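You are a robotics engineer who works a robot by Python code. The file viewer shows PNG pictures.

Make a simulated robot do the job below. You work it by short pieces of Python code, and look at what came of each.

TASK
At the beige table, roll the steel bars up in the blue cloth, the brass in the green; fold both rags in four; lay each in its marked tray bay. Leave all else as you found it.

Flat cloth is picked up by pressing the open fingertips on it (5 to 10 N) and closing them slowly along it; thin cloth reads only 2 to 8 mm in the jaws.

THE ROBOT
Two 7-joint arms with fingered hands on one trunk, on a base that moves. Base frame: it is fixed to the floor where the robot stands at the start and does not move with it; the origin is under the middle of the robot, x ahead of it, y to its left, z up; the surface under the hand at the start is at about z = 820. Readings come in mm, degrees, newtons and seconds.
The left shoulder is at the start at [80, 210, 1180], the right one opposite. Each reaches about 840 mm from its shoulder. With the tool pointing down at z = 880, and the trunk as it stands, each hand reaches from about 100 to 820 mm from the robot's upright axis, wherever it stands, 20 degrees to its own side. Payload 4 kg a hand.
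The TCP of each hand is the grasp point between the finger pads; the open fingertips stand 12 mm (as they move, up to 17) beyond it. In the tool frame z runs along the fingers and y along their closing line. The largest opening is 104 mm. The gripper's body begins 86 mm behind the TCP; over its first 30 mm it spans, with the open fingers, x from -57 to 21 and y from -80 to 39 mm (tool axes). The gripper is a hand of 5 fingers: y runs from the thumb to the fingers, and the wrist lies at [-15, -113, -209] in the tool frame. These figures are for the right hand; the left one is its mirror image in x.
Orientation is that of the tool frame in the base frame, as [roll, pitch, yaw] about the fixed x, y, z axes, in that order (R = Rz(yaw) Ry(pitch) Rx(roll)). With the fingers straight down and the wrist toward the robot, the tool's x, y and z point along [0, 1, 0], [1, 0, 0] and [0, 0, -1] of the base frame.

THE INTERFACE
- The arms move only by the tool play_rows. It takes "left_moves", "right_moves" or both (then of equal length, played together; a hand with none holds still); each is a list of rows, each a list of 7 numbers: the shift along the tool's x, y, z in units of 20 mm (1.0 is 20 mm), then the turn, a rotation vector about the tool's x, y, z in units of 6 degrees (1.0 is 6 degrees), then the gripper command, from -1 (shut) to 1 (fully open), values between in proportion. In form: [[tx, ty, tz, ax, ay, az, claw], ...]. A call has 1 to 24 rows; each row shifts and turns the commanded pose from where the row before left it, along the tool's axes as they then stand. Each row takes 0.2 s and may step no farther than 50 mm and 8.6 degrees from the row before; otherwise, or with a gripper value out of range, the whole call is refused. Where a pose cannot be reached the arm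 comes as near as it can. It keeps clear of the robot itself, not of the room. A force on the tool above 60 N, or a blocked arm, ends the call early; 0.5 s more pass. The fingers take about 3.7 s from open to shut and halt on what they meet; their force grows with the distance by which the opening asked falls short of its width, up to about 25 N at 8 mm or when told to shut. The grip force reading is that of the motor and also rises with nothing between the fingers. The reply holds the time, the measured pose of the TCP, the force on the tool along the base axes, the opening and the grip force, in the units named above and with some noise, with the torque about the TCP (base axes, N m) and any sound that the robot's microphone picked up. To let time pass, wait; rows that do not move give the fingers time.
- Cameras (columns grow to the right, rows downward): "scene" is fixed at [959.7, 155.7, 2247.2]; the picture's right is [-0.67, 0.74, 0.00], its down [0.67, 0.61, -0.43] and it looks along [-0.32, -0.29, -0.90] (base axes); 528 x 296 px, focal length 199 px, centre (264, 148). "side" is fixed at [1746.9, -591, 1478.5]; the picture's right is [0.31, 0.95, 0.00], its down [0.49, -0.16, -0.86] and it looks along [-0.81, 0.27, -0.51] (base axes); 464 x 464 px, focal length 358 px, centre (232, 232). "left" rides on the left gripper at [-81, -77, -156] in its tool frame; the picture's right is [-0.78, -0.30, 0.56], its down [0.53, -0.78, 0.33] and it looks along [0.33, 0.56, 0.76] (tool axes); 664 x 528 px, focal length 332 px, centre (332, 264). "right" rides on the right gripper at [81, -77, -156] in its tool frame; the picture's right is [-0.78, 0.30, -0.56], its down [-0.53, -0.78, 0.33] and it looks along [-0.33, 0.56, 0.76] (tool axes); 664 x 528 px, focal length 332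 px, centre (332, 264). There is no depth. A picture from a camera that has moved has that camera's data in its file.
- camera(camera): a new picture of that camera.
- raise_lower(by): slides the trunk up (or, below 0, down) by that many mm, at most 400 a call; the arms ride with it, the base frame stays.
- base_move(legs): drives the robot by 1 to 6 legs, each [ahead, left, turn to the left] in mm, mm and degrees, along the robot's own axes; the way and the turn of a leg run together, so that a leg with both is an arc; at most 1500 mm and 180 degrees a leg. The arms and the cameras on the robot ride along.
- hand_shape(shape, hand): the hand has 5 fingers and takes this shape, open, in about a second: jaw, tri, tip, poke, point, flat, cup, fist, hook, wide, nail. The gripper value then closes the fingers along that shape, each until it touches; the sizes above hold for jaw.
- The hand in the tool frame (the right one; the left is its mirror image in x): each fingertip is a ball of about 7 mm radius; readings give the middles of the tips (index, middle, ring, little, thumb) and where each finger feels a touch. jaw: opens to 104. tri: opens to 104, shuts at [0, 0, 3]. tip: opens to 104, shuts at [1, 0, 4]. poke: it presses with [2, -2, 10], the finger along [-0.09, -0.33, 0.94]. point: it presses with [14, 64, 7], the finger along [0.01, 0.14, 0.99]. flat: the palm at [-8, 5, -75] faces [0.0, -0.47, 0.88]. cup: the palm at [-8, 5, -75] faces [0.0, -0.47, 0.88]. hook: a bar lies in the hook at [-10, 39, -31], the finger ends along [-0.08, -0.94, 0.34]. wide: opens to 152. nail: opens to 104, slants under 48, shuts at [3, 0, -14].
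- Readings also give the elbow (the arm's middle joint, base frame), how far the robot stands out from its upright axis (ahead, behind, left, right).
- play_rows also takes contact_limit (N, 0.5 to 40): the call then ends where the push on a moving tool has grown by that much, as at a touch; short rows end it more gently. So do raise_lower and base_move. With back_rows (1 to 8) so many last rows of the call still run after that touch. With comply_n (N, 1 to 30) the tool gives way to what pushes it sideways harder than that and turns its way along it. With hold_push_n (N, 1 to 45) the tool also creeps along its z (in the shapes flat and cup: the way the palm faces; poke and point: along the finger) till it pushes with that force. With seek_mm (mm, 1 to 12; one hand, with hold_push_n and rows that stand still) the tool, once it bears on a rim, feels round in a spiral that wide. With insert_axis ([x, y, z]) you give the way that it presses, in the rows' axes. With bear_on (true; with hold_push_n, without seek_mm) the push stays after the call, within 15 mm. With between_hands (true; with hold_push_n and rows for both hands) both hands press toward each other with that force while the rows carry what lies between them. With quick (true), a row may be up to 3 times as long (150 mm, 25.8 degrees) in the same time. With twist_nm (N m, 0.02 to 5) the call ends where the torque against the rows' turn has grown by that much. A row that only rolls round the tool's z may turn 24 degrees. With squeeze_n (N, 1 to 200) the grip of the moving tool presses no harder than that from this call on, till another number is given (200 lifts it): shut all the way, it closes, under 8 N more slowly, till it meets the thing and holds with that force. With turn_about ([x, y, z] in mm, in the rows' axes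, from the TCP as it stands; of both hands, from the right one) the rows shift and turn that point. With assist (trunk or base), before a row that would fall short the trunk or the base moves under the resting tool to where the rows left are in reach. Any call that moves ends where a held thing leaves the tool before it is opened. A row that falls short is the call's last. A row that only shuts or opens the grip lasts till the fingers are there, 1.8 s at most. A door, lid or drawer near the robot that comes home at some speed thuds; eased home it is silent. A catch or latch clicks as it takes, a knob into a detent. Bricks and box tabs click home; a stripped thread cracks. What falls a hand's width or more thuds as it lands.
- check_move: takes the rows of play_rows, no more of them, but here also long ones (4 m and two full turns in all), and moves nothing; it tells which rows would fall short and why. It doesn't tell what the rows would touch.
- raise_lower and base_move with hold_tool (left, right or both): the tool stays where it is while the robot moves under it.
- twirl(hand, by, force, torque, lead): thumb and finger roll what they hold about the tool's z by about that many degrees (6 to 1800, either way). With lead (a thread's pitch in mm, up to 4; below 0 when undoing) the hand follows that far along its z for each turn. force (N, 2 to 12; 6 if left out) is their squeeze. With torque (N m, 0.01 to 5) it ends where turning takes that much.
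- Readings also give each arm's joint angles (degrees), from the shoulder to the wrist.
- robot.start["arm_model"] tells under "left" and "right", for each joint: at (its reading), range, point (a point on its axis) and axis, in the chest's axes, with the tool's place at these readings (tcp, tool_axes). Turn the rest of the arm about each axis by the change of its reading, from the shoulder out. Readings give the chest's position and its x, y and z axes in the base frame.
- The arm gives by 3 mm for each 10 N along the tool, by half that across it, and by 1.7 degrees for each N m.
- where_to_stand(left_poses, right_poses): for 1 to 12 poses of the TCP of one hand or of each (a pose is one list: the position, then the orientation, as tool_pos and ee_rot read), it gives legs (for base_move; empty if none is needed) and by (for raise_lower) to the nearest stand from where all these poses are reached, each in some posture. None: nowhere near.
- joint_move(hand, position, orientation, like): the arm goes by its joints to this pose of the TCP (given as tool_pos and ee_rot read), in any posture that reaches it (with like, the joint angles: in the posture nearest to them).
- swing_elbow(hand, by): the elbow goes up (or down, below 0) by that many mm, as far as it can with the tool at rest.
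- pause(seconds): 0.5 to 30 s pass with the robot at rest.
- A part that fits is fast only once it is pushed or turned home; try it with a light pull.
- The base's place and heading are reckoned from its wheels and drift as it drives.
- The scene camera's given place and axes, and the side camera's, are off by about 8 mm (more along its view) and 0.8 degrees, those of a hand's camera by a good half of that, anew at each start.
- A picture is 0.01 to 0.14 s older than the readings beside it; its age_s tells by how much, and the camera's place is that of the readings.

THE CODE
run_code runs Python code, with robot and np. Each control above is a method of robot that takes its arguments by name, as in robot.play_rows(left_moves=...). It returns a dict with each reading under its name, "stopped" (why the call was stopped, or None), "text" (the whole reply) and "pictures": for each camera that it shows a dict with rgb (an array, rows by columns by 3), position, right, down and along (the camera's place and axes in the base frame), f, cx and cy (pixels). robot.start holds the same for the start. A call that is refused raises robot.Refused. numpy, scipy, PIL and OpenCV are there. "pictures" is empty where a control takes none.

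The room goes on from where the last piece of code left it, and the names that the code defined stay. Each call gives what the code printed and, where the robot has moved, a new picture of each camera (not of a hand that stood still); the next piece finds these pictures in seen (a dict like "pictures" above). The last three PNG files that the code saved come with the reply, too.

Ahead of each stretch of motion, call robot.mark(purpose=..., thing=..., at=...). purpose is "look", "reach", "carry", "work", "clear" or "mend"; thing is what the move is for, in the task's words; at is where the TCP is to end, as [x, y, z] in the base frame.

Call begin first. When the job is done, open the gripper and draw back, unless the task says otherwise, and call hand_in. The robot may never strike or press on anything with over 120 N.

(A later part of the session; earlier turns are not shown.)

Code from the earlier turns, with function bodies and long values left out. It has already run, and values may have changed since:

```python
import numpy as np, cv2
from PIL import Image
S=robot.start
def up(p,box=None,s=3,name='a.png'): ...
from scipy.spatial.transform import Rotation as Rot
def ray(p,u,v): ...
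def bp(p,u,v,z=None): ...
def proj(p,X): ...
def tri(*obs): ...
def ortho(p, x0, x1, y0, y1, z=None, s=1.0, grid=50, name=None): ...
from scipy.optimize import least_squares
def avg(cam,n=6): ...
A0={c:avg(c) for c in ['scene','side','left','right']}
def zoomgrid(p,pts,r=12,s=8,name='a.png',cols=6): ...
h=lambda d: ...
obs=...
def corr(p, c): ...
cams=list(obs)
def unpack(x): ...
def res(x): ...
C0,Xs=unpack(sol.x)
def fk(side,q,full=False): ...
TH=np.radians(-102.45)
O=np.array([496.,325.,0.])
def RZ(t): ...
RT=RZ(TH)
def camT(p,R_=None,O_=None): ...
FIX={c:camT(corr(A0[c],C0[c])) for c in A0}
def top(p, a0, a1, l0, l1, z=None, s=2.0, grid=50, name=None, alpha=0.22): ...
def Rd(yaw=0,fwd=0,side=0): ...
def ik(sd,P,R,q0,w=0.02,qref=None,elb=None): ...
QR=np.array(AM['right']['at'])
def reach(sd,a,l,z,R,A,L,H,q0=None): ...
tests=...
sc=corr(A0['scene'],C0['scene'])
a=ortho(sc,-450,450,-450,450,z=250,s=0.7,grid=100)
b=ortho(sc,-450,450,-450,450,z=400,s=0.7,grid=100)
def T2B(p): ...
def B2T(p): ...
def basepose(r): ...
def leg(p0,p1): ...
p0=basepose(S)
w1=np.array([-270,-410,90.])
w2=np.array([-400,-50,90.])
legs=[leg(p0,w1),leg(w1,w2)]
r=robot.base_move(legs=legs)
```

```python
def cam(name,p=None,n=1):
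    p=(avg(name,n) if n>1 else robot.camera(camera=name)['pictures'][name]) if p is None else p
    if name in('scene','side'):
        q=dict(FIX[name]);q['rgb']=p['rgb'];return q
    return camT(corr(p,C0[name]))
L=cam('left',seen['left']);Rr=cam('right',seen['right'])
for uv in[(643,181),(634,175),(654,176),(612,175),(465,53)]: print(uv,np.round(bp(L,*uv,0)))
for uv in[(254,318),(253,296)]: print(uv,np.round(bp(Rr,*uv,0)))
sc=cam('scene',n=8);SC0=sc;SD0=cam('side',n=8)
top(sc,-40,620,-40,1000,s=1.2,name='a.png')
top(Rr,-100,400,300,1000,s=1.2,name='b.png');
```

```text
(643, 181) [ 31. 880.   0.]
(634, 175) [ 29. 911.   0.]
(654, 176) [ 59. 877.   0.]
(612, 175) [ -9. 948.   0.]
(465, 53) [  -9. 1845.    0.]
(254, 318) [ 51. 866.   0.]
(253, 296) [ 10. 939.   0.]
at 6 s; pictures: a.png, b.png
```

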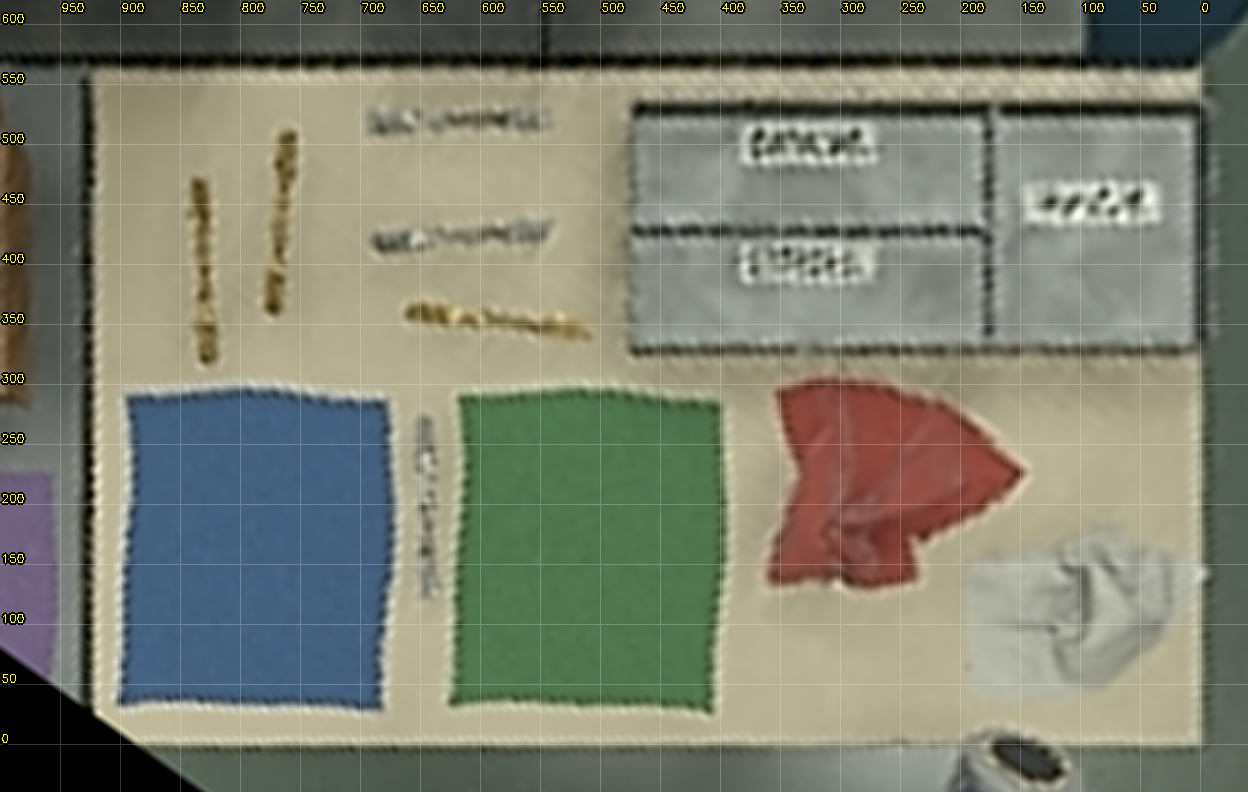

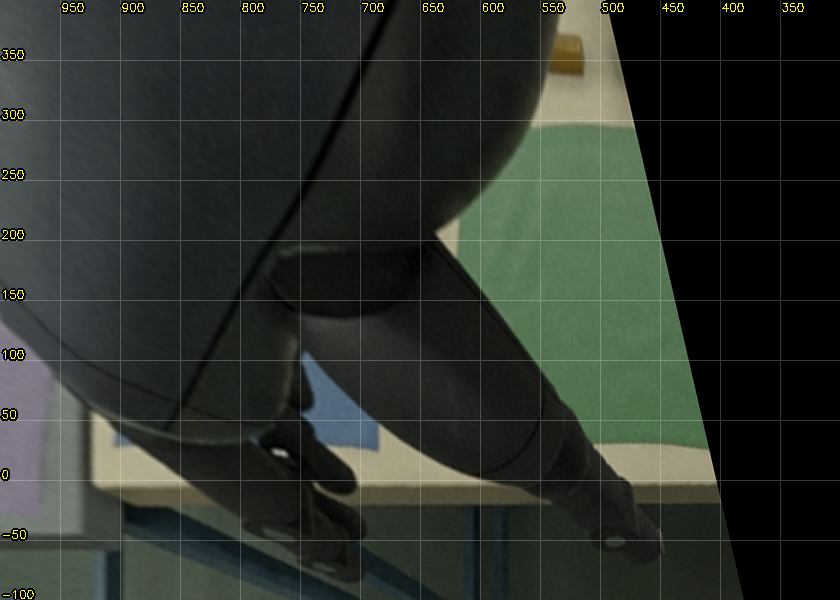

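```python
tests2=[('S1','left',197,646,-89),('S2','left',419,615,-4),('S2','right',419,615,-4),('S3','left',515,617,-2),('S3','right',515,617,-2),
('blue','left',210,786,0),('blue','right',210,786,0),('B1','right',348,585,6),('B2','left',430,765,-94),('B3','left',392,828,-87),('green','right',210,508,0),('green','left',210,508,0),
('nb','left',40,855,-35),('nb','right',40,720,35),('ng','left',40,585,-35),('ng','right',40,440,35),('fb','left',285,855,-35),('fb','right',285,720,35),('fg','left',285,585,-35),('fg','right',285,440,35)]
for A,L_,H in[(185,660,1270)]:
    print(A,L_,H)
    for n,sd,a,l,y in tests2:
        q,e,el=reach(sd,a,l,832,Rd(y),A,L_,H)
        print(' ',n,sd,np.round(e,1),np.round(q).astype(int),np.round(el).astype(int))
```

```text
185 660 1270
  S1 left 0.0 [ 31  22 -67  88  50 -74 -55] [-24 941 989]
  S2 left 0.0 [ -7  47 -54  50   8 -58  51] [ 106  861 1056]
  S2 right 0.0 [  7  40 -54  61   4 -62  50] [  77  412 1034]
  S3 left 4.5 [-23  66 -49   4  23 -36  40] [ 148  779 1137]
  S3 right 0.0 [ -7  58 -49  25  17 -45  40] [ 142  465 1100]
  blue left 0.0 [ 25 -15 -35 110 -15 -60  10] [-196  841  985]
  blue right 0.0 [-16  32 -65  78  -7 -85  80] [  48  476 1013]
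  B1 right 0.0 [ 25  25 -60  82   3 -63  32] [ -5 385 995]
  B2 left 3.1 [   1   66  -20    4   57  -75 -106] [ 160  884 1130]
  B3 left 0.0 [ 18  51 -33  35  63 -81 -93] [ 102  951 1067]
  green right 0.0 [ 28 -17 -31 111  -9 -60   1] [-199  489  988]
  green left 0.0 [-23  36 -63  72  -4 -85  83] [  60  821 1024]
  nb left 0.0 [ 30 -42   6 124  41 -72 -78] [-291  762 1061]
  nb right 0.0 [ -8 -25 -46 111 -28 -58  18] [-239  417 1003]
  ng left 0.0 [ -8 -21 -50 109 -29 -61  23] [-218  903  993]
  ng right 0.0 [ 37 -37   9 123  42 -81 -84] [-260  572 1043]
  fb left 0.0 [ 52  10 -47  92  31 -71 -42] [-91 912 973]
  fb right 0.0 [ 12  28 -64  82  14 -59  19] [  21  405 1001]
  fg left 0.0 [  8  30 -64  80  13 -59  22] [  32  909 1005]
  fg right 0.0 [ 55  12 -45  91  34 -72 -46] [-89 405 974]
at 6 s; pictures: none, as the robot has not moved
```

```python
p0=basepose(r);w1=np.array([-420,260,90.]);w2=np.array([-290,640,0.]);w3=np.array([-180,655,0.])
legs=[leg(p0,w1),leg(w1,w2),leg(w2,w3)];print(legs)
robot.mark(purpose='reach',thing='steel bars',at=T2B([360,815,1122]).round().tolist())
r=robot.base_move(legs=legs);print(r['stopped'],basepose(r))
r=robot.raise_lower(by=80)
print(r['text']);print(basepose(r))
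```

```text
[[308.5, 1.2, -0.35], [400.6, 196.3, -90.0], [110.0, 15.0, 0.0]]
None [-1.75692434e+02  6.62194729e+02 -6.50000000e-01]
t: 15.3
left_tool_pos: [1213.2, -204.7, 1122.0]
left_ee_rot: [-179.9, -0.1, -12.8]
left_wrist_force: [-0.1, 0.6, 2.5]
left_wrist_torque: [0.27, -0.05, 0.12]
left_width: 103.7
left_finger_force: 0.0
left_shape: jaw
left_fingertips: [[-5.9, 58.3, 3.0], [10.8, 58.5, 4.0], [28.8, 59.6, -0.7], [43.3, 56.9, -18.8], [-0.9, -58.9, 2.1]]
left_joint angles: [-45.9, 70.7, 55.0, 100.8, -49.3, -97.0, -33.9]
left_elbow: [1117.0, 101.0, 1150.0]
right_tool_pos: [790.6, -116.2, 1073.0]
right_ee_rot: [-179.8, -0.2, -12.9]
right_wrist_force: [-1.8, 0.6, 2.1]
right_wrist_torque: [0.21, -0.14, -0.07]
right_width: 103.7
right_finger_force: 0.1
right_shape: jaw
right_fingertips: [[6.1, 59.2, 3.1], [-10.5, 59.1, 4.1], [-27.7, 58.8, 0.2], [-42.6, 57.2, -18.4], [0.4, -58.9, 2.1]]
right_joint angles: [41.9, 52.7, -40.4, 99.0, 33.4, -98.5, 15.0]
right_elbow: [760.1, 203.0, 1066.0]
trunk travel left (down, up): [-635.0, 205.0]
robot x, y, heading: [1180.5, 353.8, -103.1]
stands out: [620.0, 270.0, 300.0, 440.0]
chest position: [1175.6, 353.1, 1259.8]
chest axes: [[-0.2223, -0.975, -0.0028], [0.975, -0.2223, 0.001], [-0.0016, -0.0025, 1.0]]
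[-1.75692434e+02  6.62194729e+02 -6.50000000e-01]
at 15 s; pictures: scene, right, left, side
```

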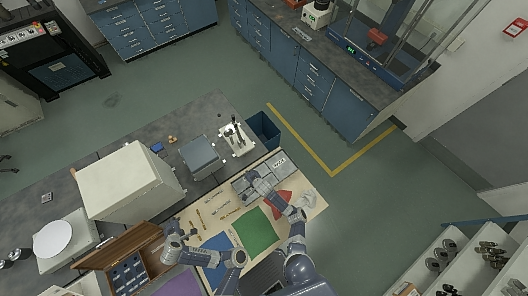

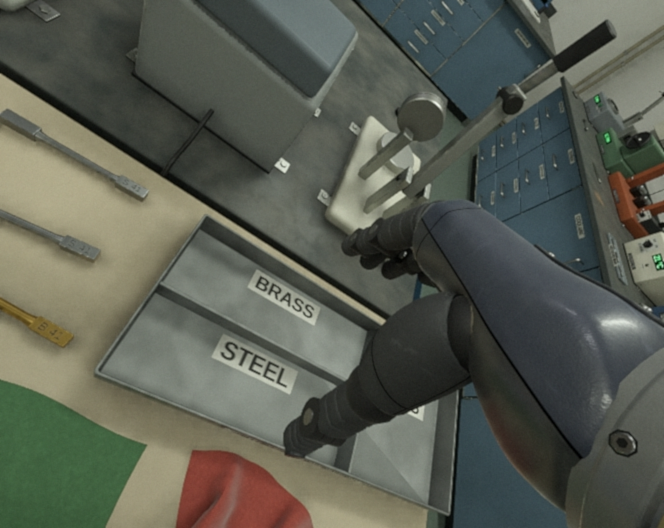

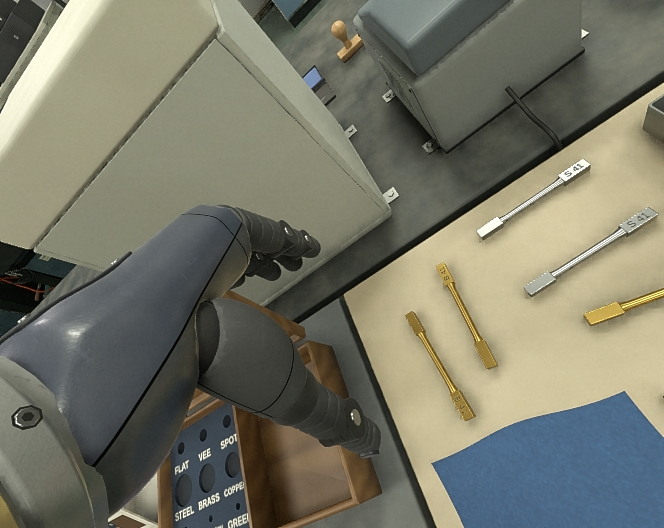

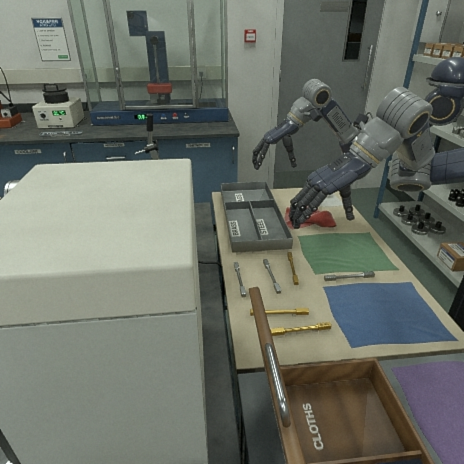

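```python
A1={c:avg(c,4) for c in['left','right']}
up(A1['left'],(330,80,664,528),3,'a.png');up(A1['right'],(0,80,470,528),2.6,'b.png')
```

```text
at 15 s; pictures: a.png, b.png
```

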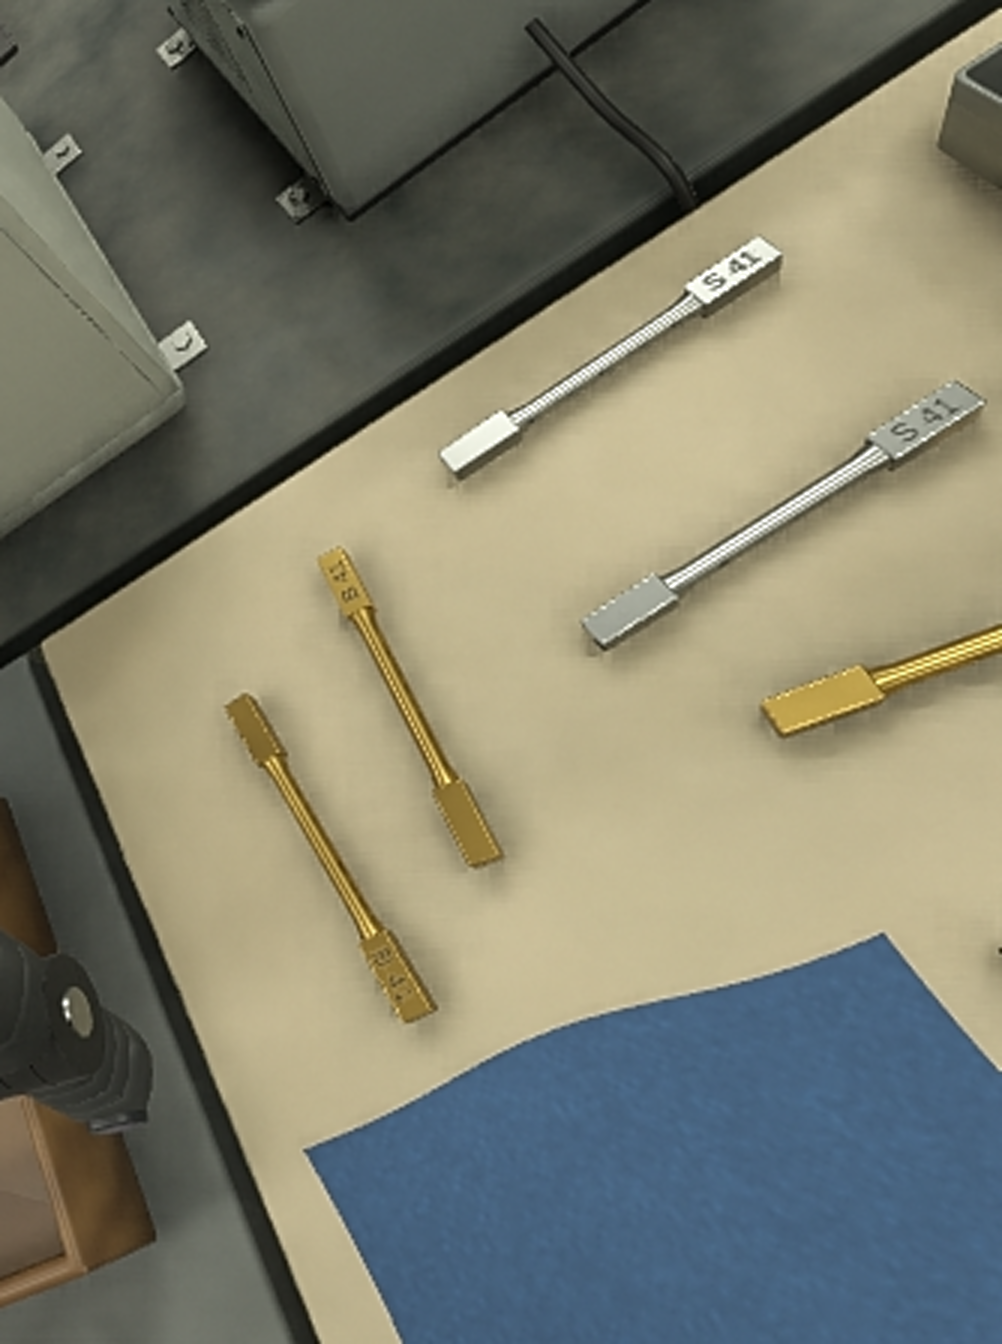

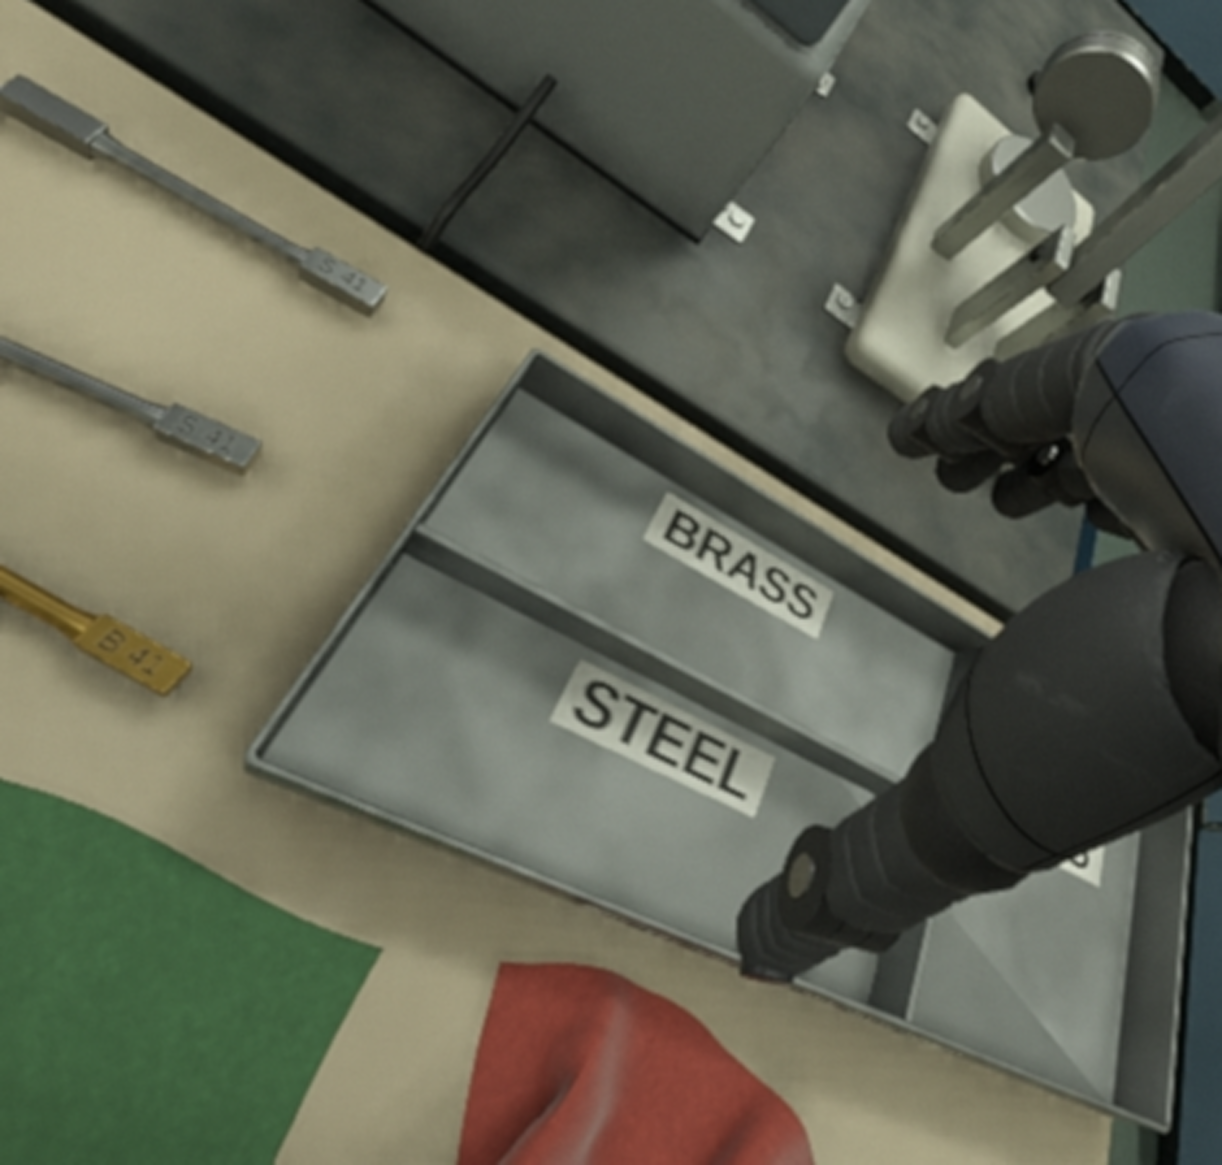

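```python
def sc_(d,o,s): return {k:(o[0]+v[0]/s,o[1]+v[1]/s) for k,v in d.items()}
obs['right'].update(h(dict(S2r=(633,206),S2l=(692,153),S3r=(715,296),S3l=(765,238),B1l=(626,106),sbNL=(565,376),sbFL=(597,408),sbFR=(492,516),sbNR=(451,478))))
obs['left'].update(h(dict(sFL=(1172,99),sFR=(1279,223))))
VIEWS=[(c,A0[c],0,obs[c]) for c in obs]
VIEWS.append(('left',A1['left'],1,sc_(dict(bFL=(303,1150),bFR=(884,933),tFL=(42,643),yFL=(957,73),S3l=(480,442),S3r=(734,272),S2l=(629,610),S2r=(926,420),B1l=(823,699),B2f=(344,580),B2n=(468,822),B3f=(253,728),B3n=(398,975)),(330,80),3)))
VIEWS.append(('right',A1['right'],1,sc_(dict(gFR=(383,948),rB=(499,963),yNL=(246,763),yFL=(535,349),sNL=(550,722),sNR=(755,817),sFL=(581,660),sFR=(775,757),S3r=(344,279),S3l=(53,110),S2r=(209,435),B1r=(133,652),sbNL=(643,538),sbFL=(667,493),sbFR=(833,591),sbNR=(818,638)),(0,80),2.6)))
def standRO(d):
    # reckoned base frame -> table frame, with drift d=(da,dl,ddeg) about the table's point (250,600)
    Rd_=RZ(np.radians(d[2]));c=np.array([250.,600,0])
    R_=RT@Rd_.T;O_=O+RT@(c-Rd_.T@(c+[d[0],d[1],0]))
    return R_,O_
def BA(VIEWS,ztprior=(820,8),verbose=True):
    nm=sorted({k for v in VIEWS for k in v[3]});ns=max(v[2] for v in VIEWS)
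    def zk(k,zt,zy,zb,zs): return {'y':zy,'t':zt,'s':zs,'S':zb,'B':zb}.get(k[0],zt+1)
    X0={k:np.mean([bp(camT(v[1],*standRO([0,0,0])),*v[3][k],zk(k,820,860,832,823)) for v in VIEWS if k in v[3]],0) for k in nm}
    def un(x):
        C={c:x[6*i:6*i+6] for i,c in enumerate(cams)};z=x[24:28];D=[np.zeros(3)]+[x[28+3*i:31+3*i] for i in range(ns)];o=28+3*ns
        return C,D,{k:np.r_[x[o+2*i:o+2+2*i],zk(k,*z)] for i,k in enumerate(nm)},z
    def rs(x):
        C,D,X,z=un(x);r=[]
        for c,p,s,ob in VIEWS:
            q=camT(corr(p,C[c]),*standRO(D[s]))
            r+=list(((proj(q,np.array([X[k] for k in ob]))-np.array(list(ob.values())))/0.6).ravel())
        for c in cams:
            hand=c in('left','right');r+=list(C[c][:3]/(2.7 if hand else 6));r+=list(C[c][3:]/(0.3 if hand else 0.5))
        r.append((z[0]-ztprior[0])/ztprior[1]);r.append((z[2]-z[0]-12)/2);r.append((z[3]-z[0]-3)/2)
        return np.array(r)
    x0=np.r_[np.zeros(24),820,860,832,823,np.zeros(3*ns),np.concatenate([X0[k][:2] for k in nm])]
    s=least_squares(rs,x0,loss='soft_l1',f_scale=1.5);C,D,X,z=un(s.x)
    if verbose:
        print('rms',np.sqrt(np.mean(s.fun**2)).round(2),'max',np.abs(s.fun).max().round(1),'z',z.round(1),'drift',np.round(D,2).tolist())
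        for c in cams: print(c,np.round(C[c],2))
    return C,D,X,z
C0,DR,XF,zz=BA(VIEWS)
print({k:np.round(v[:2],1).tolist() for k,v in XF.items()})
```

```text
rms 0.54 max 3.2 z [819.3 860.2 830.1 823.6] drift [[0.0, 0.0, 0.0], [6.12, -6.86, -0.35]]
left [ 1.07 -0.18 -3.47 -0.02  0.39  0.06]
right [-1.63 -0.27 -1.07  0.36  0.25  0.11]
scene [-3.95  3.27  4.07 -0.27 -0.28  0.37]
side [ 5.94  8.23 -6.6  -0.04  0.08  0.42]
{'B1l': [356.2, 643.6], 'B1r': [343.8, 527.1], 'B2f': [490.7, 760.8], 'B2n': [372.3, 770.9], 'B3f': [450.8, 832.1], 'B3n': [332.7, 825.9], 'S2l': [416.2, 674.2], 'S2r': [425.2, 556.2], 'S3l': [514.0, 677.6], 'S3r': [517.7, 559.6], 'bFL': [290.4, 896.3], 'bFR': [285.7, 675.6], 'bNL': [32.8, 900.9], 'bNR': [26.8, 682.1], 'gFL': [290.3, 618.2], 'gFR': [285.6, 398.7], 'gNL': [31.5, 623.7], 'gNR': [26.7, 404.5], 'rA': [224.3, 145.9], 'rB': [294.0, 355.4], 'sFL': [414.5, 382.7], 'sFR': [414.9, 272.2], 'sNL': [384.5, 382.4], 'sNR': [385.0, 271.9], 'sbFL': [512.6, 383.5], 'sbFR': [513.1, 272.6], 'sbNL': [483.7, 383.6], 'sbNR': [483.3, 272.3], 'tFL': [558.3, 920.9], 'tFR': [559.8, -1.7], 'tNR': [0.7, -1.2], 'wA': [39.2, 187.7], 'yFL': [521.8, 475.0], 'yNL': [324.1, 474.8]}
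at 15 s; pictures: none, as the robot has not moved
```

```python
from scipy.interpolate import PchipInterpolator
from scipy.spatial.transform import Slerp
ZT=819.3
FIX={c:camT(corr(A0[c],C0[c])) for c in('scene','side')}
RS,OS=standRO(DR[1]);LAST=r;TIPS={}
def T2B(p): return RS@np.array(p,float)+OS
def B2T(p): return RS.T@(np.array(p,float)-OS)
def cam(name,p=None,n=1):
    p=(avg(name,n) if n>1 else robot.camera(camera=name)['pictures'][name]) if p is None else p
    if name in('scene','side'):
        q=dict(FIX[name]);q['rgb']=p['rgb'];return q
    q=camT(corr(p,C0[name]),RS,OS);q['raw']=p;return q
def pose(sd,r=None):
    r=LAST if r is None else r
    return B2T(r[sd+'_tool_pos']),RS.T@Rot.from_euler('xyz',r[sd+'_ee_rot'],degrees=True).as_matrix()
def ypr(R):
    M=np.array([[0,1,0],[1,0,0],[0,0,-1.]])
    e=Rot.from_matrix(R@M.T).as_euler('ZYX',degrees=True);return np.array([e[0],-e[1],e[2]])
def tips(sd,r=None):
    r=LAST if r is None else r
    p,R=pose(sd,r);return p+np.array(r[sd+'_fingertips'])@R.T
def show(r=None,sides=('left','right'),tp=False):
    r=LAST if r is None else r
    print('t',r['t'],'stopped:',r['stopped'],'chest z',r['chest position'][2])
    for sd in sides:
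        p,R=pose(sd,r)
        print(' ',sd,p.round(1),'ypr',ypr(R).round(1),'F',(RS.T@np.array(r[sd+'_wrist_force'])).round(1),'w',r[sd+'_width'],'gf',r[sd+'_finger_force'],'q',np.round(r[sd+'_joint angles']).astype(int),'elb',B2T(r[sd+'_elbow']).round().astype(int))
        if tp: print('    tips',r[sd+'_fingertips'],'low',round(tips(sd,r)[:,2].min()-7-ZT,1))
    known=('t:','left_tool','left_ee','left_wrist','left_width','left_finger_force','left_shape','left_fingertips','left_joint','left_elbow','right_tool','right_ee','right_wrist','right_width','right_finger_force','right_shape','right_fingertips','right_joint','right_elbow','trunk travel','robot x','stands out','chest ')
    for ln in r['text'].split('\n'):
        if ln.strip() and not ln.startswith(known): print('  >',ln)
def upd(r):
    global LAST
    LAST=r
    for sd in('left','right'): TIPS.setdefault((sd,r[sd+'_shape']),[]).append((r[sd+'_width'],r[sd+'_fingertips']))
    return r
GW={'left':104.,'right':104.}
def gv(w): return float(np.clip(2*w/104-1,-1,1))
def mk(purpose,thing,at): robot.mark(purpose=purpose,thing=thing,at=[round(float(x)) for x in T2B(at)])
def curve(sd,wps,start=None):
    """wps: (pos, R or None, width or None). returns dense path"""
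    p0,R0=pose(sd) if start is None else start[:2];w0=GW[sd] if start is None else start[2]
    Ps=[p0];Rs=[R0];Ws=[w0]
    for w in wps:
        w=tuple(w)+(None,)*(3-len(w))
        Ps.append(np.array(w[0],float));Rs.append(Rs[-1] if w[1] is None else w[1]);Ws.append(Ws[-1] if w[2] is None else w[2])
    return np.array(Ps),Rs,np.array(Ws,float)
def plan(moves,v=36,om=7.0,n=None,ease=True,start=None):
    """moves: {side: waypoints}, equal counts; the waypoints are passed at the same time"""
    cs={sd:curve(sd,w,None if start is None else start[sd]) for sd,w in moves.items()}
    K=len(next(iter(cs.values()))[0]);d=np.zeros(K-1)
    for Ps,Rs,Ws in cs.values():
        for i in range(K-1):
            ang=np.degrees(Rot.from_matrix(Rs[i].T@Rs[i+1]).magnitude())
            d[i]=max(d[i],np.linalg.norm(Ps[i+1]-Ps[i])/v,ang/om,1e-3)
    s=np.r_[0,np.cumsum(d)];u=np.linspace(0,s[-1],400);dense={};cost=np.zeros(399)
    for sd,(Ps,Rs,Ws) in cs.items():
        Pd=PchipInterpolator(s,Ps)(u) if K>2 else Ps[0]+np.outer(u/s[-1],Ps[1]-Ps[0])
        Rr=Slerp(s,Rot.from_matrix(np.array(Rs)))(np.clip(u,0,s[-1]))
        dense[sd]=(Pd,Rr,np.interp(u,s,Ws))
        cost=np.maximum(cost,np.maximum(np.linalg.norm(np.diff(Pd,axis=0),axis=1)/v,np.degrees((Rr[:-1].inv()*Rr[1:]).magnitude())/om))
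    c=np.r_[0,np.cumsum(cost+1e-7)]
    N=n or max(1,int(np.ceil(c[-1]+(1.3 if ease and c[-1]>1.2 else 0))))
    wt=np.ones(N)
    if ease and N>=3: wt[0]=0.55;wt[-1]=0.4
    if ease and N>=6: wt[-2]=0.8
    ck=np.cumsum(wt)/wt.sum()*c[-1];uk=np.clip(np.interp(ck,c,u),0,u[-1]);out={}
    for sd,(Pd,Rr,Wd) in dense.items():
        Pk=np.stack([np.interp(uk,u,Pd[:,j]) for j in range(3)],1);Rk=Slerp(u,Rr)(uk).as_matrix();Wk=np.interp(uk,u,Wd)
        out[sd]=[(cs[sd][0][0],cs[sd][1][0],cs[sd][2][0])]+list(zip(Pk,Rk,Wk))
    return out
def torows(seq):
    rows=[]
    for (p0,R0,_),(p1,R1,w) in zip(seq[:-1],seq[1:]):
        rows.append([float(x) for x in np.r_[R0.T@(p1-p0)/20,np.degrees(Rot.from_matrix(R0.T@R1).as_rotvec())/6,gv(w)]])
    return rows
def chk(pl):
    rows={sd+'_moves':torows(s)[:24] for sd,s in pl.items()}
    t=robot.check_move(**rows)['text'];print('check(%d rows):'%(len(next(iter(pl.values())))-1),t[:900]);return t
def run(pl,**kw):
    rows={sd:torows(s) for sd,s in pl.items()};N=len(next(iter(rows.values())));k=int(np.ceil(N/24));m=int(np.ceil(N/k))
    for i in range(0,N,m):
        r=upd(robot.play_rows(**{sd+'_moves':rw[i:i+m] for sd,rw in rows.items()},**kw))
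        for sd in pl: GW[sd]=float(pl[sd][min(i+m,N)][2])
        if r['stopped']: break
    return r
def go(sd,wps,v=36,om=7.0,n=None,ease=True,**kw): return run(plan({sd:wps},v,om,n,ease),**kw)
def go2(wl,wr,v=36,om=7.0,n=None,ease=True,**kw): return run(plan({'left':wl,'right':wr},v,om,n,ease),**kw)
def grip(sd,w,n=1,**kw):
    sds=[sd] if isinstance(sd,str) else sd
    ws=np.linspace(GW[sds[0]],w,n+1)[1:] if kw.pop('ramp',False) else [w]*n
    r=upd(robot.play_rows(**{s+'_moves':[[0,0,0,0,0,0,gv(x)] for x in ws] for s in sds},**kw))
    for s in sds: GW[s]=float(w)
    return r
def baseT(r=None):
    r=LAST if r is None else r
    x,y,h=r['robot x, y, heading'];p=B2T([x,y,0]);hd=RS.T@np.array([np.cos(np.radians(h)),np.sin(np.radians(h)),0])
    return np.array([p[0],p[1],np.degrees(np.arctan2(hd[1],hd[0]))])
def ikT(sd,P,R,q0=None):
    Cx=RS.T@np.array(LAST['chest axes']).T;c=B2T(LAST['chest position'])
    q,e=ik(sd,Cx.T@(np.array(P,float)-c),Cx.T@R,QR if q0 is None else q0)
    return q,e,Cx@fk(sd,q,True)[2][3]+c
def eul(R): return [float(x) for x in Rot.from_matrix(RS@R).as_euler('xyz',degrees=True)]
show();print(baseT())
for P,y in[((197,646,900),-89),((197,646,836),-89),((420,615,836),-4),((516,618,836),-2),((239,785,838),-1.4),((431,766,836),-95)]:
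    q,e,el=ikT('left',P,Rd(y));print(P,q.round(),round(e,1),el.round())
```

```text
t 15.3 stopped: None chest z 1259.8
  left [ 370.1  807.  1122. ] ypr [-0.7 -0.1  0.1] F [-0.6 -0.2  2.5] w 103.7 gf 0.0 q [-46  71  55 101 -49 -97 -34] elb [  91  649 1150]
  right [ 372.1  375.2 1073. ] ypr [-0.8 -0.2  0.2] F [-0.2 -1.9  2.1] w 103.7 gf 0.1 q [ 42  53 -40  99  33 -98  15] elb [  66  278 1066]
[-169.18464337  657.96492648   -1.00403873]
(197, 646, 900) [ 33.  26. -67. 101.  53. -84. -44.] 0.0 [  9. 947. 988.]
(197, 646, 836) [ 37.  19. -70.  94.  48. -78. -54.] 0.0 [-25. 934. 975.]
(420, 615, 836) [ -3.  44. -55.  59.   7. -63.  51.] 0.0 [ 114.  867. 1037.]
(516, 618, 836) [-15.  61. -49.  22.  18. -46.  44.] 0.0 [ 162.  808. 1103.]
(239, 785, 838) [ 28. -12. -37. 111. -11. -64.   7.] 0.0 [-162.  839.  970.]
(431, 766, 836) [   7.   60.  -27.   19.   61.  -81. -100.] 0.1 [ 160.  899. 1093.]
at 15 s; pictures: none, as the robot has not moved
```

```python
def barpose(k1,k2):
    a,b=XF[k1][:2],XF[k2][:2];d=a-b;return (a+b)/2,np.degrees(np.arctan2(d[1],d[0]))-90
cS2,yS2=barpose('S2l','S2r');cS3,yS3=barpose('S3l','S3r');print(cS2,yS2,cS3,yS3)
tgt=np.r_[cS2+[-15,15],945]
q1,e,el=ikT('left',tgt,Rd(yS2));q0=np.array(LAST['left_joint angles'])
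Cx=RS.T@np.array(LAST['chest axes']).T;c=B2T(LAST['chest position'])
ok=True
for t in np.linspace(0,1,7):
    P,R,pts,_=fk('left',q0+(q1-q0)*t,True);Pw=Cx@P+c;print(Pw.round(),(Cx@pts[3]+c).round(),ypr(Cx@R).round())
    ok&=Pw[0]<540 and Pw[1]<900 and Pw[2]>900
if ok:
    mk('reach','steel bar',tgt)
    upd(robot.hand_shape(shape='tri',hand='left'))
    upd(robot.joint_move(hand='left',position=T2B(tgt).tolist(),orientation=eul(Rd(yS2)),like=q1.tolist()))
    show(tp=True)
```

```text
[420.67708687 615.20404145] 4.347872159569249 [515.84547695 618.62595324] 1.8250630721094154
[ 367.  808. 1123.] [  92.  649. 1150.] [-1. -0.  0.]
[ 415.  789. 1188.] [ 114.  684. 1129.] [ 2. 12.  1.]
[ 443.  746. 1220.] [ 131.  722. 1111.] [ 1. 20.  1.]
[ 457.  694. 1208.] [ 142.  762. 1095.] [-1. 22.  1.]
[ 457.  649. 1150.] [ 145.  801. 1081.] [-2. 18.  0.]
[ 441.  625. 1057.] [ 143.  840. 1069.] [-1. 11. -0.]
[406. 630. 945.] [ 135.  875. 1059.] [ 4. -0. -0.]
t 19.9 stopped: None chest z 1260.0
  left [406.5 629.9 943.9] ypr [ 4.2 -0.   0.1] F [ 0.3 -1.1  1.7] w 102.1 gf 0.0 q [  1  51 -55  75  10 -85  57] elb [ 137  880 1062]
    tips [[-8.4, 58.2, 3.2], [9.9, 59.1, 3.9], [24.6, -6.4, -55.6], [37.2, -8.6, -62.9], [0.2, -59.9, 2.1]] low 113.7
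  right [ 371.9  375.3 1074.2] ypr [-0.8 -0.2  0.2] F [-1.4 -1.9  0.9] w 103.7 gf 0.1 q [ 42  53 -40  99  33 -99  15] elb [  66  278 1067]
    tips [[6.1, 59.2, 3.1], [-10.5, 59.1, 4.1], [-27.7, 58.8, 0.2], [-42.6, 57.2, -18.4], [0.4, -58.9, 2.1]] low 243.6
at 20 s; pictures: scene, left, side
```

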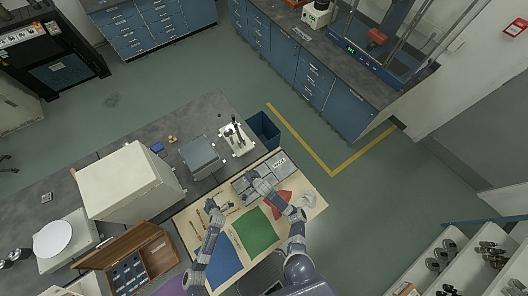

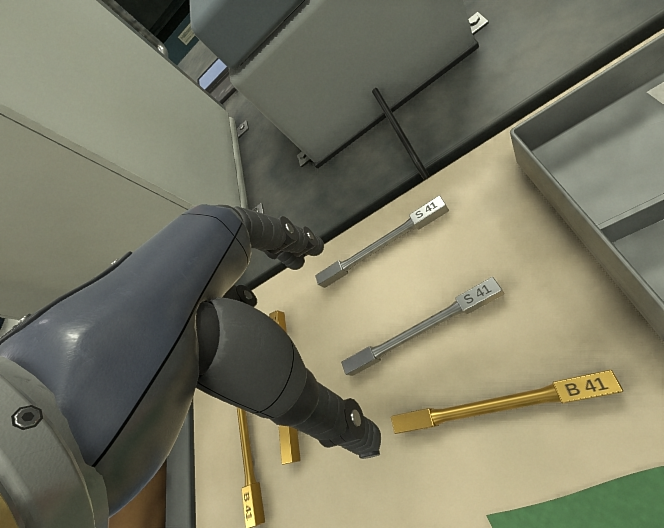

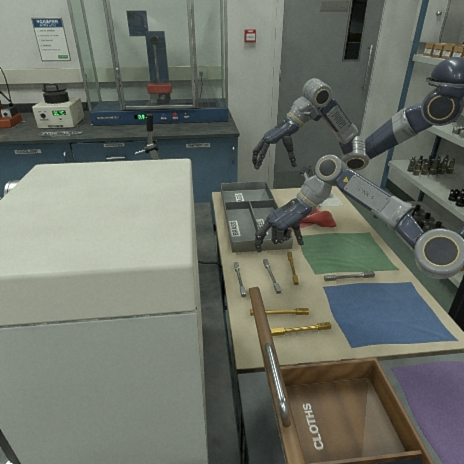

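```python
L=cam('left',n=3)
def draw(im,pts,a1,l1,s,col=(255,0,255)):
    for P in pts: cv2.drawMarker(im,(int(round((l1-P[1])*s-0.5)),int(round((a1-P[0])*s-0.5))),col,cv2.MARKER_CROSS,9,1)
    return im
im=top(L,300,560,480,860,z=831,s=3,grid=50)
draw(im,[XF[k] for k in XF if k[0] in'SB'],560,860,3);Image.fromarray(im).save('a.png')
```

```text
at 20 s; pictures: a.png
```

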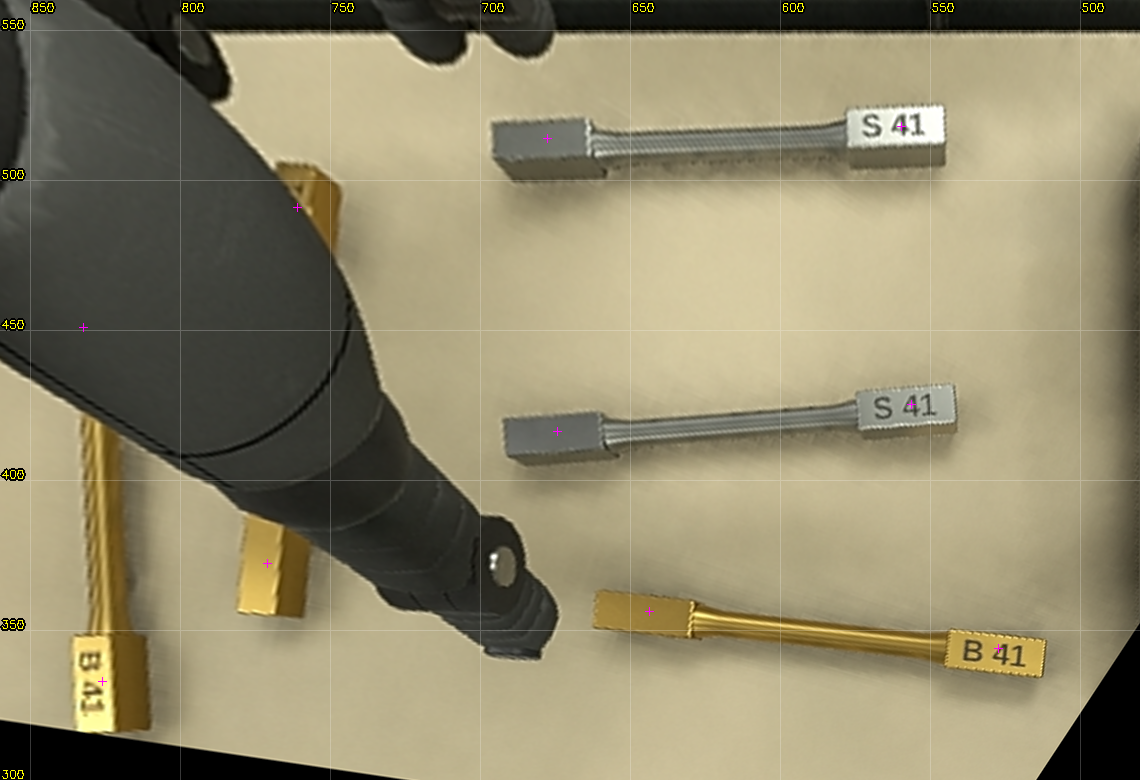

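```python
g=np.r_[cS2+[0,1],852]
mk('reach','steel bar',np.r_[g[:2],836])
pl=plan({'left':[(np.r_[g[:2],890],Rd(yS2),40),(g,None,30)]},n=14)
pl['left']=[pl['left'][0]]+[(p,R,30) for p,R,w in pl['left'][1:]]
run(pl);show(sides=['left'],tp=True)
```

```text
t 23.9 stopped: None chest z 1260.0
  left [419.6 616.7 853.1] ypr [4.2 0.1 0.1] F [-0.6 -2.2  1.6] w 29.1 gf 0.1 q [ -3  47 -57  60   6 -70  61] elb [ 124  865 1047]
    tips [[-9.1, 22.1, 3.9], [9.7, 22.5, 4.1], [24.6, -6.4, -55.6], [35.8, -8.2, -62.4], [0.5, -22.9, 3.7]] low 22.8
  > left joints allow a turn about the tool's z of: [100.0, -60.0]
at 24 s; pictures: scene, left, side
```

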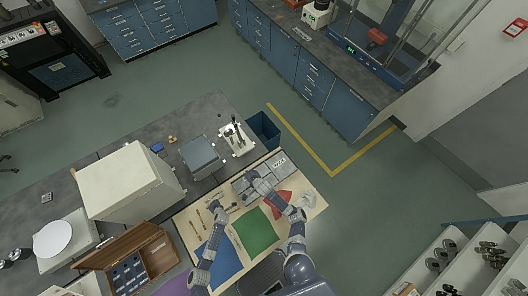

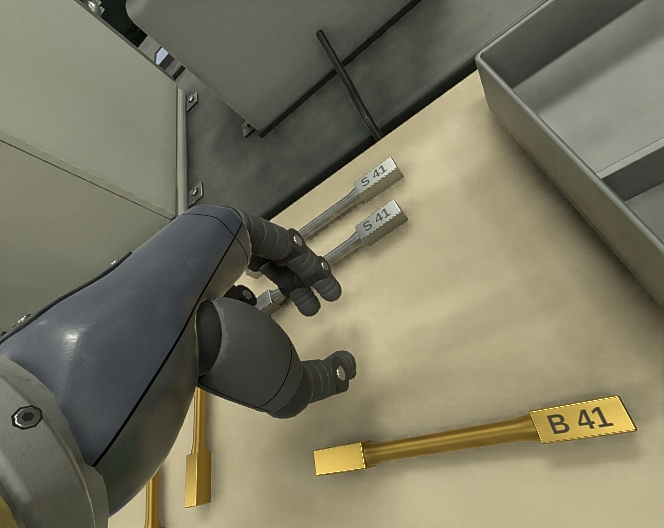

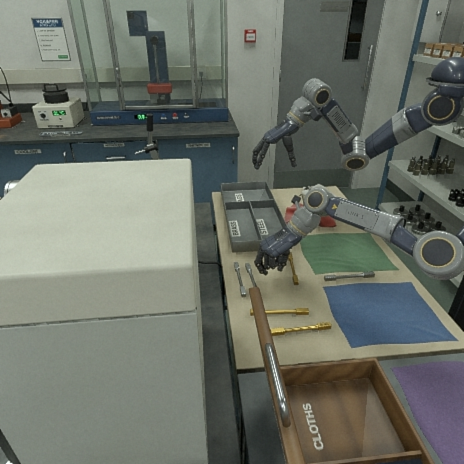

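```python
mk('reach','steel bar',np.r_[g[:2],830])
go('left',[(np.r_[g[:2],828.0],Rd(yS2),30)],n=7,contact_limit=5);show(sides=['left'],tp=True)
```

```text
t 26.0 stopped: stopped in row 7 (left hand): the force on the tool changed by as much as was asked; the commanded pose now lies on the row's line, as far along as the tool got chest z 1260.0
  left [421.2 615.6 832.2] ypr [ 4.7 -0.3 -0.2] F [-0.3  1.7  3.3] w 29.8 gf 0.1 q [ -5  46 -57  57   5 -67  62] elb [ 121  861 1044]
    tips [[-9.1, 22.1, 3.9], [8.3, 21.3, 4.6], [24.6, -6.4, -55.6], [35.8, -8.2, -62.4], [0.5, -22.9, 3.7]] low 1.2
  > left_touch: [[-11.0, 22.3, 11.9], -, -, -, -]
  > left joints allow a turn about the tool's z of: [100.0, -50.0]
  > stopped in row 7 (left hand): the force on the tool changed by as much as was asked; the commanded pose now lies on the row's line, as far along as the tool got
at 26 s; pictures: scene, left, side
```

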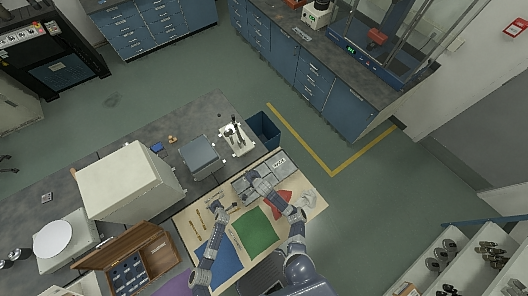

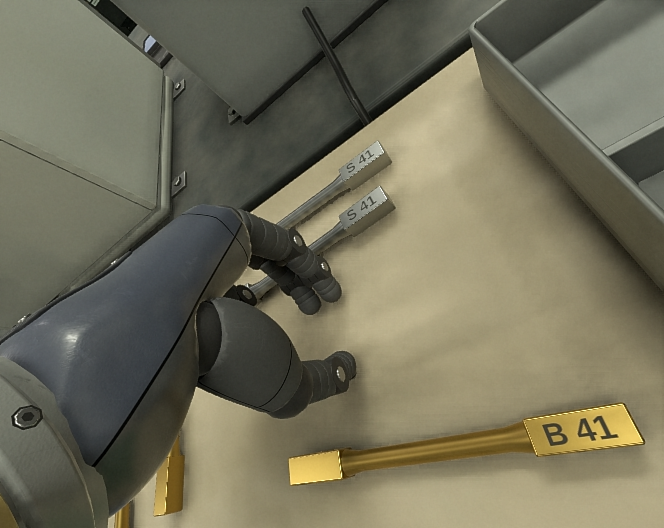

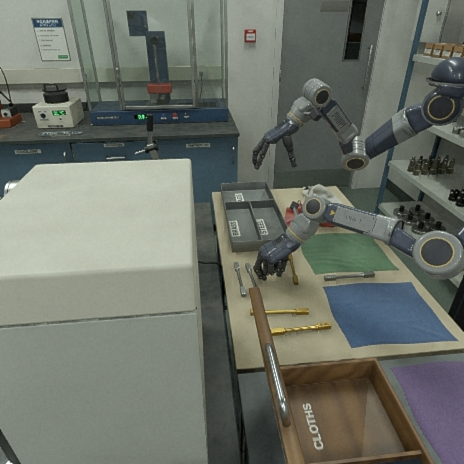

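```python
L=cam('left',n=3);Rr=cam('right',n=3);SD=cam('side',n=4)
ims=[]
for p in (L,Rr,SD):
    im=top(p,300,580,480,860,z=831,s=2,grid=50);draw(im,[XF[k] for k in XF if k[0] in'SB'],580,860,2);ims.append(im)
Image.fromarray(np.hstack(ims[:2])).save('a.png')
top(SD,-20,600,-20,950,s=1.3,name='b.png');
```

```text
at 26 s; pictures: a.png, b.png
```

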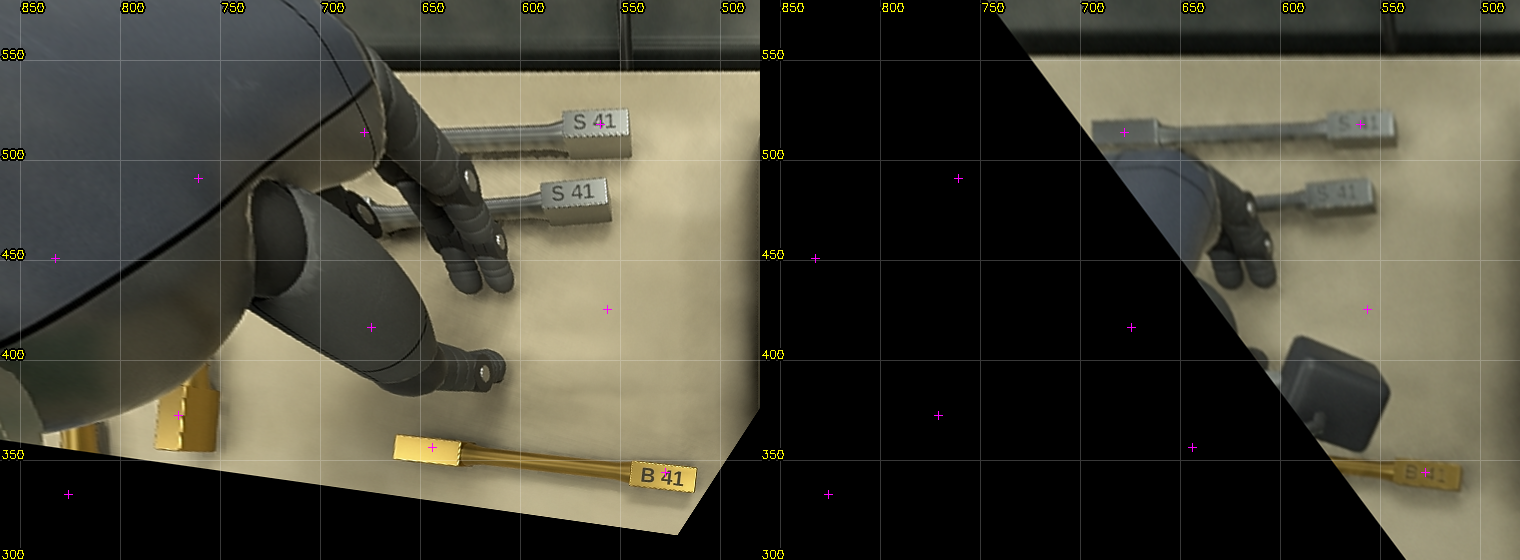

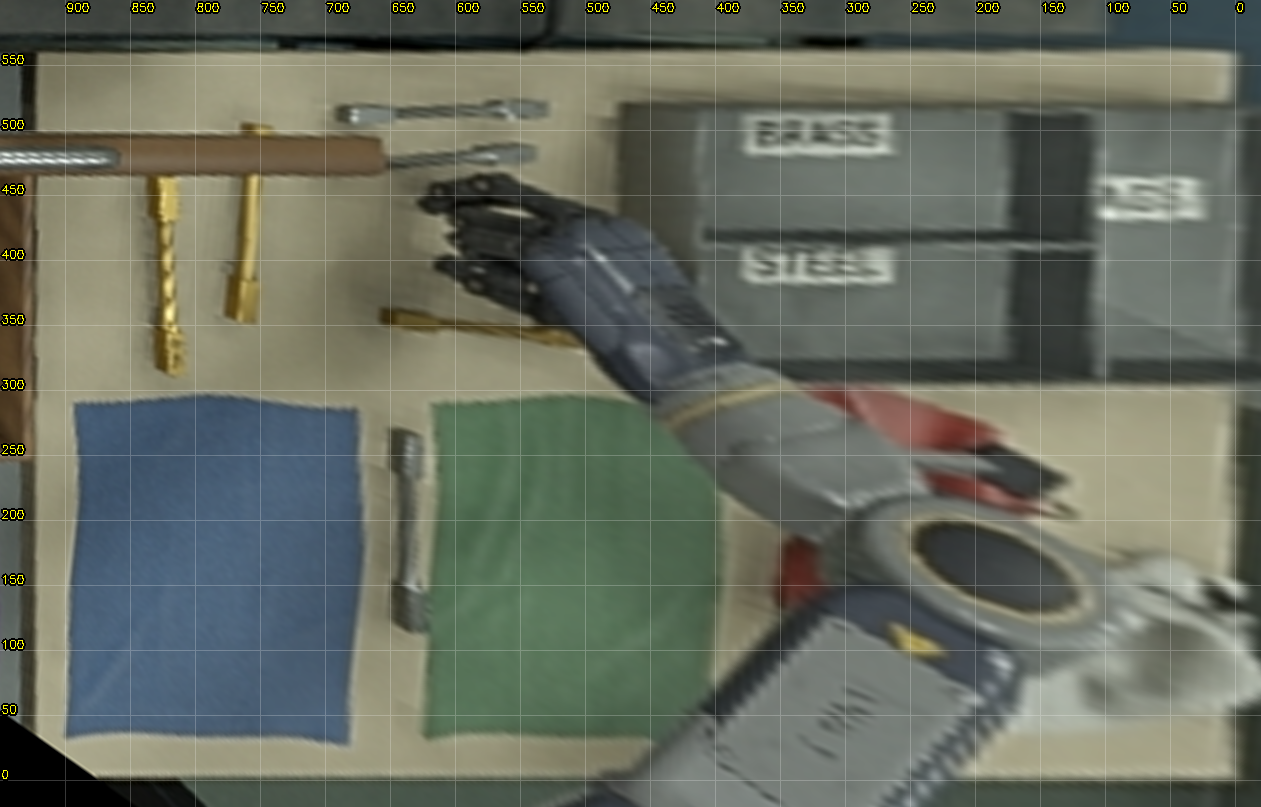

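```python
ZT=820.0
g=np.array([478.0,629.0]);mk('mend','steel bar',np.r_[g,833])
p,R=pose('left')
go('left',[(p+[4,1,19],None,24),(np.r_[g-[8,1],856],Rd(4.3),22),(np.r_[g,849],None,22)],v=22);show(sides=['left'],tp=True)
L=cam('left');Rr=cam('right')
ims=[top(p,420,560,520,740,z=831,s=3,grid=20) for p in (L,Rr)];Image.fromarray(np.hstack(ims)).save('a.png')
```

```text
t 27.4 stopped: None chest z 1260.0
  left [477.9 629.2 848.6] ypr [ 4.2  0.2 -0.1] F [-2.6  1.8  3.9] w 21.8 gf 0.1 q [ -7  53 -53  44  10 -60  56] elb [ 145  847 1071]
    tips [[-9.6, 18.6, 4.2], [9.1, 17.4, 3.8], [25.2, -7.0, -55.4], [37.2, -7.9, -62.0], [0.4, -19.4, 2.9]] low 17.5
  > left joints allow a turn about the tool's z of: [80.0, -40.0]
at 27 s; pictures: scene, left, side, a.png
```

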